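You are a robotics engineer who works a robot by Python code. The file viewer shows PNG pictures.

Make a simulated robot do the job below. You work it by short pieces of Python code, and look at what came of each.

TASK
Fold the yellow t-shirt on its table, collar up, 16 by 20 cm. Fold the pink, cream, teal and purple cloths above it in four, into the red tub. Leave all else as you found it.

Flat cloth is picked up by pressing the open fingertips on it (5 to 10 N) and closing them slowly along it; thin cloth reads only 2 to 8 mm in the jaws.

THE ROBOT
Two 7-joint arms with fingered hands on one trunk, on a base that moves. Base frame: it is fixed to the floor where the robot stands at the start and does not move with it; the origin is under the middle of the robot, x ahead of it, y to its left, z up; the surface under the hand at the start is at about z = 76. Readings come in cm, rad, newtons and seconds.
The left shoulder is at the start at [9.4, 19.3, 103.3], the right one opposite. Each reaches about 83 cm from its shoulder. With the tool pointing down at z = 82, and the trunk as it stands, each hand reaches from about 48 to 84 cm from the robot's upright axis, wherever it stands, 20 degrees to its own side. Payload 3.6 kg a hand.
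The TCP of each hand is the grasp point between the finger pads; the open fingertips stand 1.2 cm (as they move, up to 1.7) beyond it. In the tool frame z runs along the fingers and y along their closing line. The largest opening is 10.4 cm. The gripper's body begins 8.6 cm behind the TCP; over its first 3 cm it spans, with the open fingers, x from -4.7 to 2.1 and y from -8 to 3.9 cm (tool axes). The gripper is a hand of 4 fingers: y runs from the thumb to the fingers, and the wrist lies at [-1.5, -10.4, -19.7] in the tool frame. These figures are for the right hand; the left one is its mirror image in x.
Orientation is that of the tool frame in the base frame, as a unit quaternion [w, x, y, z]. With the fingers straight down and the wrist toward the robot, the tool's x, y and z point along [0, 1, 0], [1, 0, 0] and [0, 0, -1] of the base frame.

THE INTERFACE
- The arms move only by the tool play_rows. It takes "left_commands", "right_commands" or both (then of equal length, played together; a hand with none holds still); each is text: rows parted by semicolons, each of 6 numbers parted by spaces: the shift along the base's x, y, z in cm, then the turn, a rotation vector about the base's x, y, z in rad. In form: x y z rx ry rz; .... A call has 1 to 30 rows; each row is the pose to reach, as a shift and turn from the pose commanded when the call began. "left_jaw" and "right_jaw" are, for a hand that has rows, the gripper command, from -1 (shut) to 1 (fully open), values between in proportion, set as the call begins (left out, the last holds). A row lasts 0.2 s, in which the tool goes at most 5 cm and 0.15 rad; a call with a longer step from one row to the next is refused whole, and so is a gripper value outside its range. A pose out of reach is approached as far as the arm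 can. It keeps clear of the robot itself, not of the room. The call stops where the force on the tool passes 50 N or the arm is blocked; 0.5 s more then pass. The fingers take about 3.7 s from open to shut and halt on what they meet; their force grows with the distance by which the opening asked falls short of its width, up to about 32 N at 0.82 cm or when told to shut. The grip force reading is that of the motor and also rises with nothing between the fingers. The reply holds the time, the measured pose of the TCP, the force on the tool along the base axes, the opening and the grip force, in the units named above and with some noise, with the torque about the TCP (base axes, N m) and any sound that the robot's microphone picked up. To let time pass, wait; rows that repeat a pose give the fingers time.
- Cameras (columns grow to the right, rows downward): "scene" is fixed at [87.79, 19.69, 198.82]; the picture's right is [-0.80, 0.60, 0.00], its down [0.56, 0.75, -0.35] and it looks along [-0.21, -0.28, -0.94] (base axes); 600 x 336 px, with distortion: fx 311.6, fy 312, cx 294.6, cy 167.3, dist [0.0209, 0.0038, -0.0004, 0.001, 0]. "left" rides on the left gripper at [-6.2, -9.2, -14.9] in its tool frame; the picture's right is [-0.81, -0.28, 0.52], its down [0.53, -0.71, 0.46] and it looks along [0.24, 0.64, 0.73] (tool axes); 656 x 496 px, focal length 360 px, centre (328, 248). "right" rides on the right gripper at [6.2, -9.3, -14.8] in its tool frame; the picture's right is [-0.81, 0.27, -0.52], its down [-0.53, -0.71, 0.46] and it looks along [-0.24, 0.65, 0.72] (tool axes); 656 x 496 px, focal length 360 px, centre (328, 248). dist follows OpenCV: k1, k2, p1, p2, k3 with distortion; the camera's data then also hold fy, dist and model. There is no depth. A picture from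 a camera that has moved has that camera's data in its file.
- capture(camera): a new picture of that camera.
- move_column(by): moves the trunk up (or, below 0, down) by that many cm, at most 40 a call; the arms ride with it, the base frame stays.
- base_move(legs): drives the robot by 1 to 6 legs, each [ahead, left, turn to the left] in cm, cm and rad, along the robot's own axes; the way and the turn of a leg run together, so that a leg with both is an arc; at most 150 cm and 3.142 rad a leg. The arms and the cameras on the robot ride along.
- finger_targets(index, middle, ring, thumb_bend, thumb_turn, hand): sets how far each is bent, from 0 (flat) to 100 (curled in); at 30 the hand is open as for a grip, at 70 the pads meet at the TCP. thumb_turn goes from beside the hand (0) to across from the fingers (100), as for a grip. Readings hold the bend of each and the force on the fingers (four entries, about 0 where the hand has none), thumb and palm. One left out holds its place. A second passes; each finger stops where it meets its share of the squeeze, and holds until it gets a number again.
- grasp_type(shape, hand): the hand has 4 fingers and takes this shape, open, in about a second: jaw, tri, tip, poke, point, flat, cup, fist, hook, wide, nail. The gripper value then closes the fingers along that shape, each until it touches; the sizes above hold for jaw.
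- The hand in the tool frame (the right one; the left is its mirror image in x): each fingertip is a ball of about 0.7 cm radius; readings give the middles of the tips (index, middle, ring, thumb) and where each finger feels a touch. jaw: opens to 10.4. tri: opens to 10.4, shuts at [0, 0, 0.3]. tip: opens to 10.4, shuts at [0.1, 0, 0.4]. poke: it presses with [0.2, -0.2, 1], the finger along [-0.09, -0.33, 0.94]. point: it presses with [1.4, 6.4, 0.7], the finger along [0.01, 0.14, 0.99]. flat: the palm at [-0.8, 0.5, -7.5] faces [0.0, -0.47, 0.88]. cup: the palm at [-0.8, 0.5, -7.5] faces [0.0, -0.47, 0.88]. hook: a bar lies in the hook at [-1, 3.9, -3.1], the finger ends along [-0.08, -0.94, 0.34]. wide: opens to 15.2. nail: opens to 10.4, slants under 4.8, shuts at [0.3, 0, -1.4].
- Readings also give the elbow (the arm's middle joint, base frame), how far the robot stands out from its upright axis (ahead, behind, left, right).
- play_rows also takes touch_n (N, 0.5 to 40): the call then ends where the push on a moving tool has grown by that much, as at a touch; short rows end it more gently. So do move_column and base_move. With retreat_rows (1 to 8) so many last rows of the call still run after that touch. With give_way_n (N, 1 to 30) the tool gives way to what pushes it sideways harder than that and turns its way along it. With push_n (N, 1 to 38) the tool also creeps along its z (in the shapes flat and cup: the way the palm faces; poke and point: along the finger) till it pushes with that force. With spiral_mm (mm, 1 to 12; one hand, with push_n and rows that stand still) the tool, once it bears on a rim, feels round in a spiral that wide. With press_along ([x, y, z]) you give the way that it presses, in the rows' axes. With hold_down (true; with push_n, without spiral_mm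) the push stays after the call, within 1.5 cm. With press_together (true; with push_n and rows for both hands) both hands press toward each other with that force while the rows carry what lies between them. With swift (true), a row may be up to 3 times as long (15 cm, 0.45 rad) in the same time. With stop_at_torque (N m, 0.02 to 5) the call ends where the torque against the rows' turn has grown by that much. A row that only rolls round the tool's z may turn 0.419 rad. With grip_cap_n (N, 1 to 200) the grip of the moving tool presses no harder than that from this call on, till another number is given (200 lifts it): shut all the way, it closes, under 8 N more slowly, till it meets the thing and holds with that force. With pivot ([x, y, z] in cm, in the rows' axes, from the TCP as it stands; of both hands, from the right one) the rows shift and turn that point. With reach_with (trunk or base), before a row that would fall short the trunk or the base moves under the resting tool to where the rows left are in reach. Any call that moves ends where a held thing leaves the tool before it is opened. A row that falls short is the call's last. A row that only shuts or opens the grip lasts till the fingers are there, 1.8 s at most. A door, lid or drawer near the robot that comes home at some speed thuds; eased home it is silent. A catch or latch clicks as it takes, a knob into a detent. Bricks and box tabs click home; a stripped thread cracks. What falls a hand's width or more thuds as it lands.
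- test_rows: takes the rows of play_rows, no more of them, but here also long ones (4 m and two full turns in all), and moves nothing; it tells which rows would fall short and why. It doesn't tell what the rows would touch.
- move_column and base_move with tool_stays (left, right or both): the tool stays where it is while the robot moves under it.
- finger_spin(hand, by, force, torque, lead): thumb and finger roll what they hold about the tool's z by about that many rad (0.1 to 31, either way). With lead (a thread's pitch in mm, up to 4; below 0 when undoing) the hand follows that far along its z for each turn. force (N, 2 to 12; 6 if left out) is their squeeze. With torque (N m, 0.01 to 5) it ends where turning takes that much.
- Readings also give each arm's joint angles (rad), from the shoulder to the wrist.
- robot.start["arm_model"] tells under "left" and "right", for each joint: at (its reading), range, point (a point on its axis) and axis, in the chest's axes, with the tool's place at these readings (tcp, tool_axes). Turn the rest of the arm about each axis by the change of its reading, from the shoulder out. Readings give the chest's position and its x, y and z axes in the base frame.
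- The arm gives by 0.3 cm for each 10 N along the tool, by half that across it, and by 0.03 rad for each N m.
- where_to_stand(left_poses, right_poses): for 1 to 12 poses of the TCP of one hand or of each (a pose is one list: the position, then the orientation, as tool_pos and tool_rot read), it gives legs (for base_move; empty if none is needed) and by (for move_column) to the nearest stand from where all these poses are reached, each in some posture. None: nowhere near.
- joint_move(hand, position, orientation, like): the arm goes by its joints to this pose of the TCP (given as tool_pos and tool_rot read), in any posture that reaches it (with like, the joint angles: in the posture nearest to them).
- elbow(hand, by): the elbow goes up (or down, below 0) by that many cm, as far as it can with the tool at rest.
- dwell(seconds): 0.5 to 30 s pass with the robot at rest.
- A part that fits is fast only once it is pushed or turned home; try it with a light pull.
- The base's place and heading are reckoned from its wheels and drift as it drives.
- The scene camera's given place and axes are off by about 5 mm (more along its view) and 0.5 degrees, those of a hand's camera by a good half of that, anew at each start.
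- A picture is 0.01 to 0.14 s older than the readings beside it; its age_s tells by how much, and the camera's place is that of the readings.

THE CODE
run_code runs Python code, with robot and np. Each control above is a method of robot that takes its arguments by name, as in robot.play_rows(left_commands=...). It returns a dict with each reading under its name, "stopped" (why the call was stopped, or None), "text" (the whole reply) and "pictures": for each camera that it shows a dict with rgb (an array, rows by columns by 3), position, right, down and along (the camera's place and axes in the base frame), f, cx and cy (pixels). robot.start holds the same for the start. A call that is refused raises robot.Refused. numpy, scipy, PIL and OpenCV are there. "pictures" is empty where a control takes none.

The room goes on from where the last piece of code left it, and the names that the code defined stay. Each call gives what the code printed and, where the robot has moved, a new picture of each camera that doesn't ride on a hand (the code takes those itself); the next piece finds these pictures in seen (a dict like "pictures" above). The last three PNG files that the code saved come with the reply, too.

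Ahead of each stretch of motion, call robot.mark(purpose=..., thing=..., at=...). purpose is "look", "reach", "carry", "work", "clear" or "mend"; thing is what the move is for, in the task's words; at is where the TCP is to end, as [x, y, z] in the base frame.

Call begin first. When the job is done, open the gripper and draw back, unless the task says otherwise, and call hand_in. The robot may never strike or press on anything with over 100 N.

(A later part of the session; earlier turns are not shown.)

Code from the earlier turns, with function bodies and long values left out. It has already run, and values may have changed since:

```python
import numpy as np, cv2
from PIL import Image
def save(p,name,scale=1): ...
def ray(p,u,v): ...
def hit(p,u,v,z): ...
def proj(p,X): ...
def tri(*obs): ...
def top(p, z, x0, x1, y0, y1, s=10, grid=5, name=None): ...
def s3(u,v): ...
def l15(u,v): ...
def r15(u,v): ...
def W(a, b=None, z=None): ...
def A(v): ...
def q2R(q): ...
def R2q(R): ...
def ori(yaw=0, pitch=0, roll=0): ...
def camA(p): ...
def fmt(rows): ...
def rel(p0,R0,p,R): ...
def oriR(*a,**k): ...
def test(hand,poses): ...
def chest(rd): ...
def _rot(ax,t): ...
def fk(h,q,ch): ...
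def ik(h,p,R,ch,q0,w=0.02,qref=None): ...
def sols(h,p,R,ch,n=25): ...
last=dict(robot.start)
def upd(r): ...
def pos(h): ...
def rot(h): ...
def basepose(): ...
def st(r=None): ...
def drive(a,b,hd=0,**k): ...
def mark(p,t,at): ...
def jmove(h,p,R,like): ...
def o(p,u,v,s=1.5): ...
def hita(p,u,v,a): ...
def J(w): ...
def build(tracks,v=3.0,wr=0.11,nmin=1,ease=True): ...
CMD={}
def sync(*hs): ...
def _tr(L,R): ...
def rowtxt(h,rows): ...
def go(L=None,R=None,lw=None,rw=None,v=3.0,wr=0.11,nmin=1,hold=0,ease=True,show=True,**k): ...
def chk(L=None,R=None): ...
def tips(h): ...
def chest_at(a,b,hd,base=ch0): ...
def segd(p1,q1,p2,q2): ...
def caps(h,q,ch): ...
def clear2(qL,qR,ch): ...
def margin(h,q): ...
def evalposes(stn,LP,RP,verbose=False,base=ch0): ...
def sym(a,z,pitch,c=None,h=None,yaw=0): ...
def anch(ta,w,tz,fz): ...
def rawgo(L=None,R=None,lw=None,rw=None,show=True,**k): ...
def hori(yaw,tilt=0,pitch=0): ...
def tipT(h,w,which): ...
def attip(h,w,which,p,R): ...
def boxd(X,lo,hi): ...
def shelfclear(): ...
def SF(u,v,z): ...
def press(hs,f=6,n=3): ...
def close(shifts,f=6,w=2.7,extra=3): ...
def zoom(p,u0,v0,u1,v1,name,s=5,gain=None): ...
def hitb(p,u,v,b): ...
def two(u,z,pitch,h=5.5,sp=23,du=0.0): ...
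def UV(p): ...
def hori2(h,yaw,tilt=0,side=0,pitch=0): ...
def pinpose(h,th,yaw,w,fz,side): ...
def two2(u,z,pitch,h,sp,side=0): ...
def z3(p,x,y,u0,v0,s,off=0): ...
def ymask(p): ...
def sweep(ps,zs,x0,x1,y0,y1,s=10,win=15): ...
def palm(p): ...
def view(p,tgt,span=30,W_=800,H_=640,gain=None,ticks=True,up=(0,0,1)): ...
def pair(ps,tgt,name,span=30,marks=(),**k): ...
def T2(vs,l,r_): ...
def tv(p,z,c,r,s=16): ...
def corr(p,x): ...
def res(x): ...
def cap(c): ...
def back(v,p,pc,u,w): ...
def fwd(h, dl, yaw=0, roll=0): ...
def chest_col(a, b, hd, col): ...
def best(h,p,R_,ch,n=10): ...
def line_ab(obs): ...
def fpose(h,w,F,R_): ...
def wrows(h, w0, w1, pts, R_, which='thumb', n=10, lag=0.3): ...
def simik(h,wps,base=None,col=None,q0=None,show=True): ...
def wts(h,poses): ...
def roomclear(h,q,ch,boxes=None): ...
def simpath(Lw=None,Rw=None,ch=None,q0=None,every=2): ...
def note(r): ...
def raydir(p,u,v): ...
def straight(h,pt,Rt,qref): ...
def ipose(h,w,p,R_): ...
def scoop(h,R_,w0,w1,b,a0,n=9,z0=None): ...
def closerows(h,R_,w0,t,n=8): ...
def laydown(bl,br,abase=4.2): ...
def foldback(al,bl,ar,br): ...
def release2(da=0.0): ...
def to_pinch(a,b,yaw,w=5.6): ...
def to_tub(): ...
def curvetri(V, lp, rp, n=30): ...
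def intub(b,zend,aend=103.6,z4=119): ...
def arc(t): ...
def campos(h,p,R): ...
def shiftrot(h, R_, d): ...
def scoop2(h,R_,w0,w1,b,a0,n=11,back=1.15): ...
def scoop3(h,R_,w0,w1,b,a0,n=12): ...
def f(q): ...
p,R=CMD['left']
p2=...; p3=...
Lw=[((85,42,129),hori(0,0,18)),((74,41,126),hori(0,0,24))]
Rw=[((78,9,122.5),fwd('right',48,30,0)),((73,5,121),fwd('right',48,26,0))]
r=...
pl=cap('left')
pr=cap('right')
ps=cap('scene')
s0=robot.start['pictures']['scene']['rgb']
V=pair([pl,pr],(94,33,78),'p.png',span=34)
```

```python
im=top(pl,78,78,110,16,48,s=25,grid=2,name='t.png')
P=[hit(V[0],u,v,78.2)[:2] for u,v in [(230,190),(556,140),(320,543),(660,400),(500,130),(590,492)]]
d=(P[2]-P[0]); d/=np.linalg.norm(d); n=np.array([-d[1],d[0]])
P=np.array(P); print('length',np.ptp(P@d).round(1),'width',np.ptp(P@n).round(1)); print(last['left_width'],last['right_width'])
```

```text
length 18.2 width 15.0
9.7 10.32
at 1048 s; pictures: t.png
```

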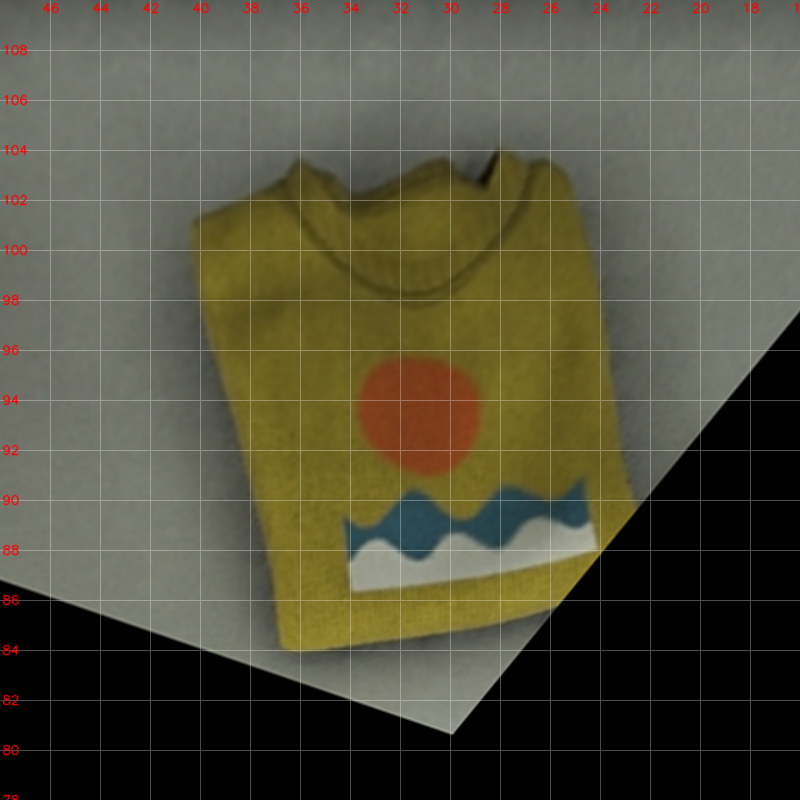

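Request:
hand_in()

```text
Handed in.
```

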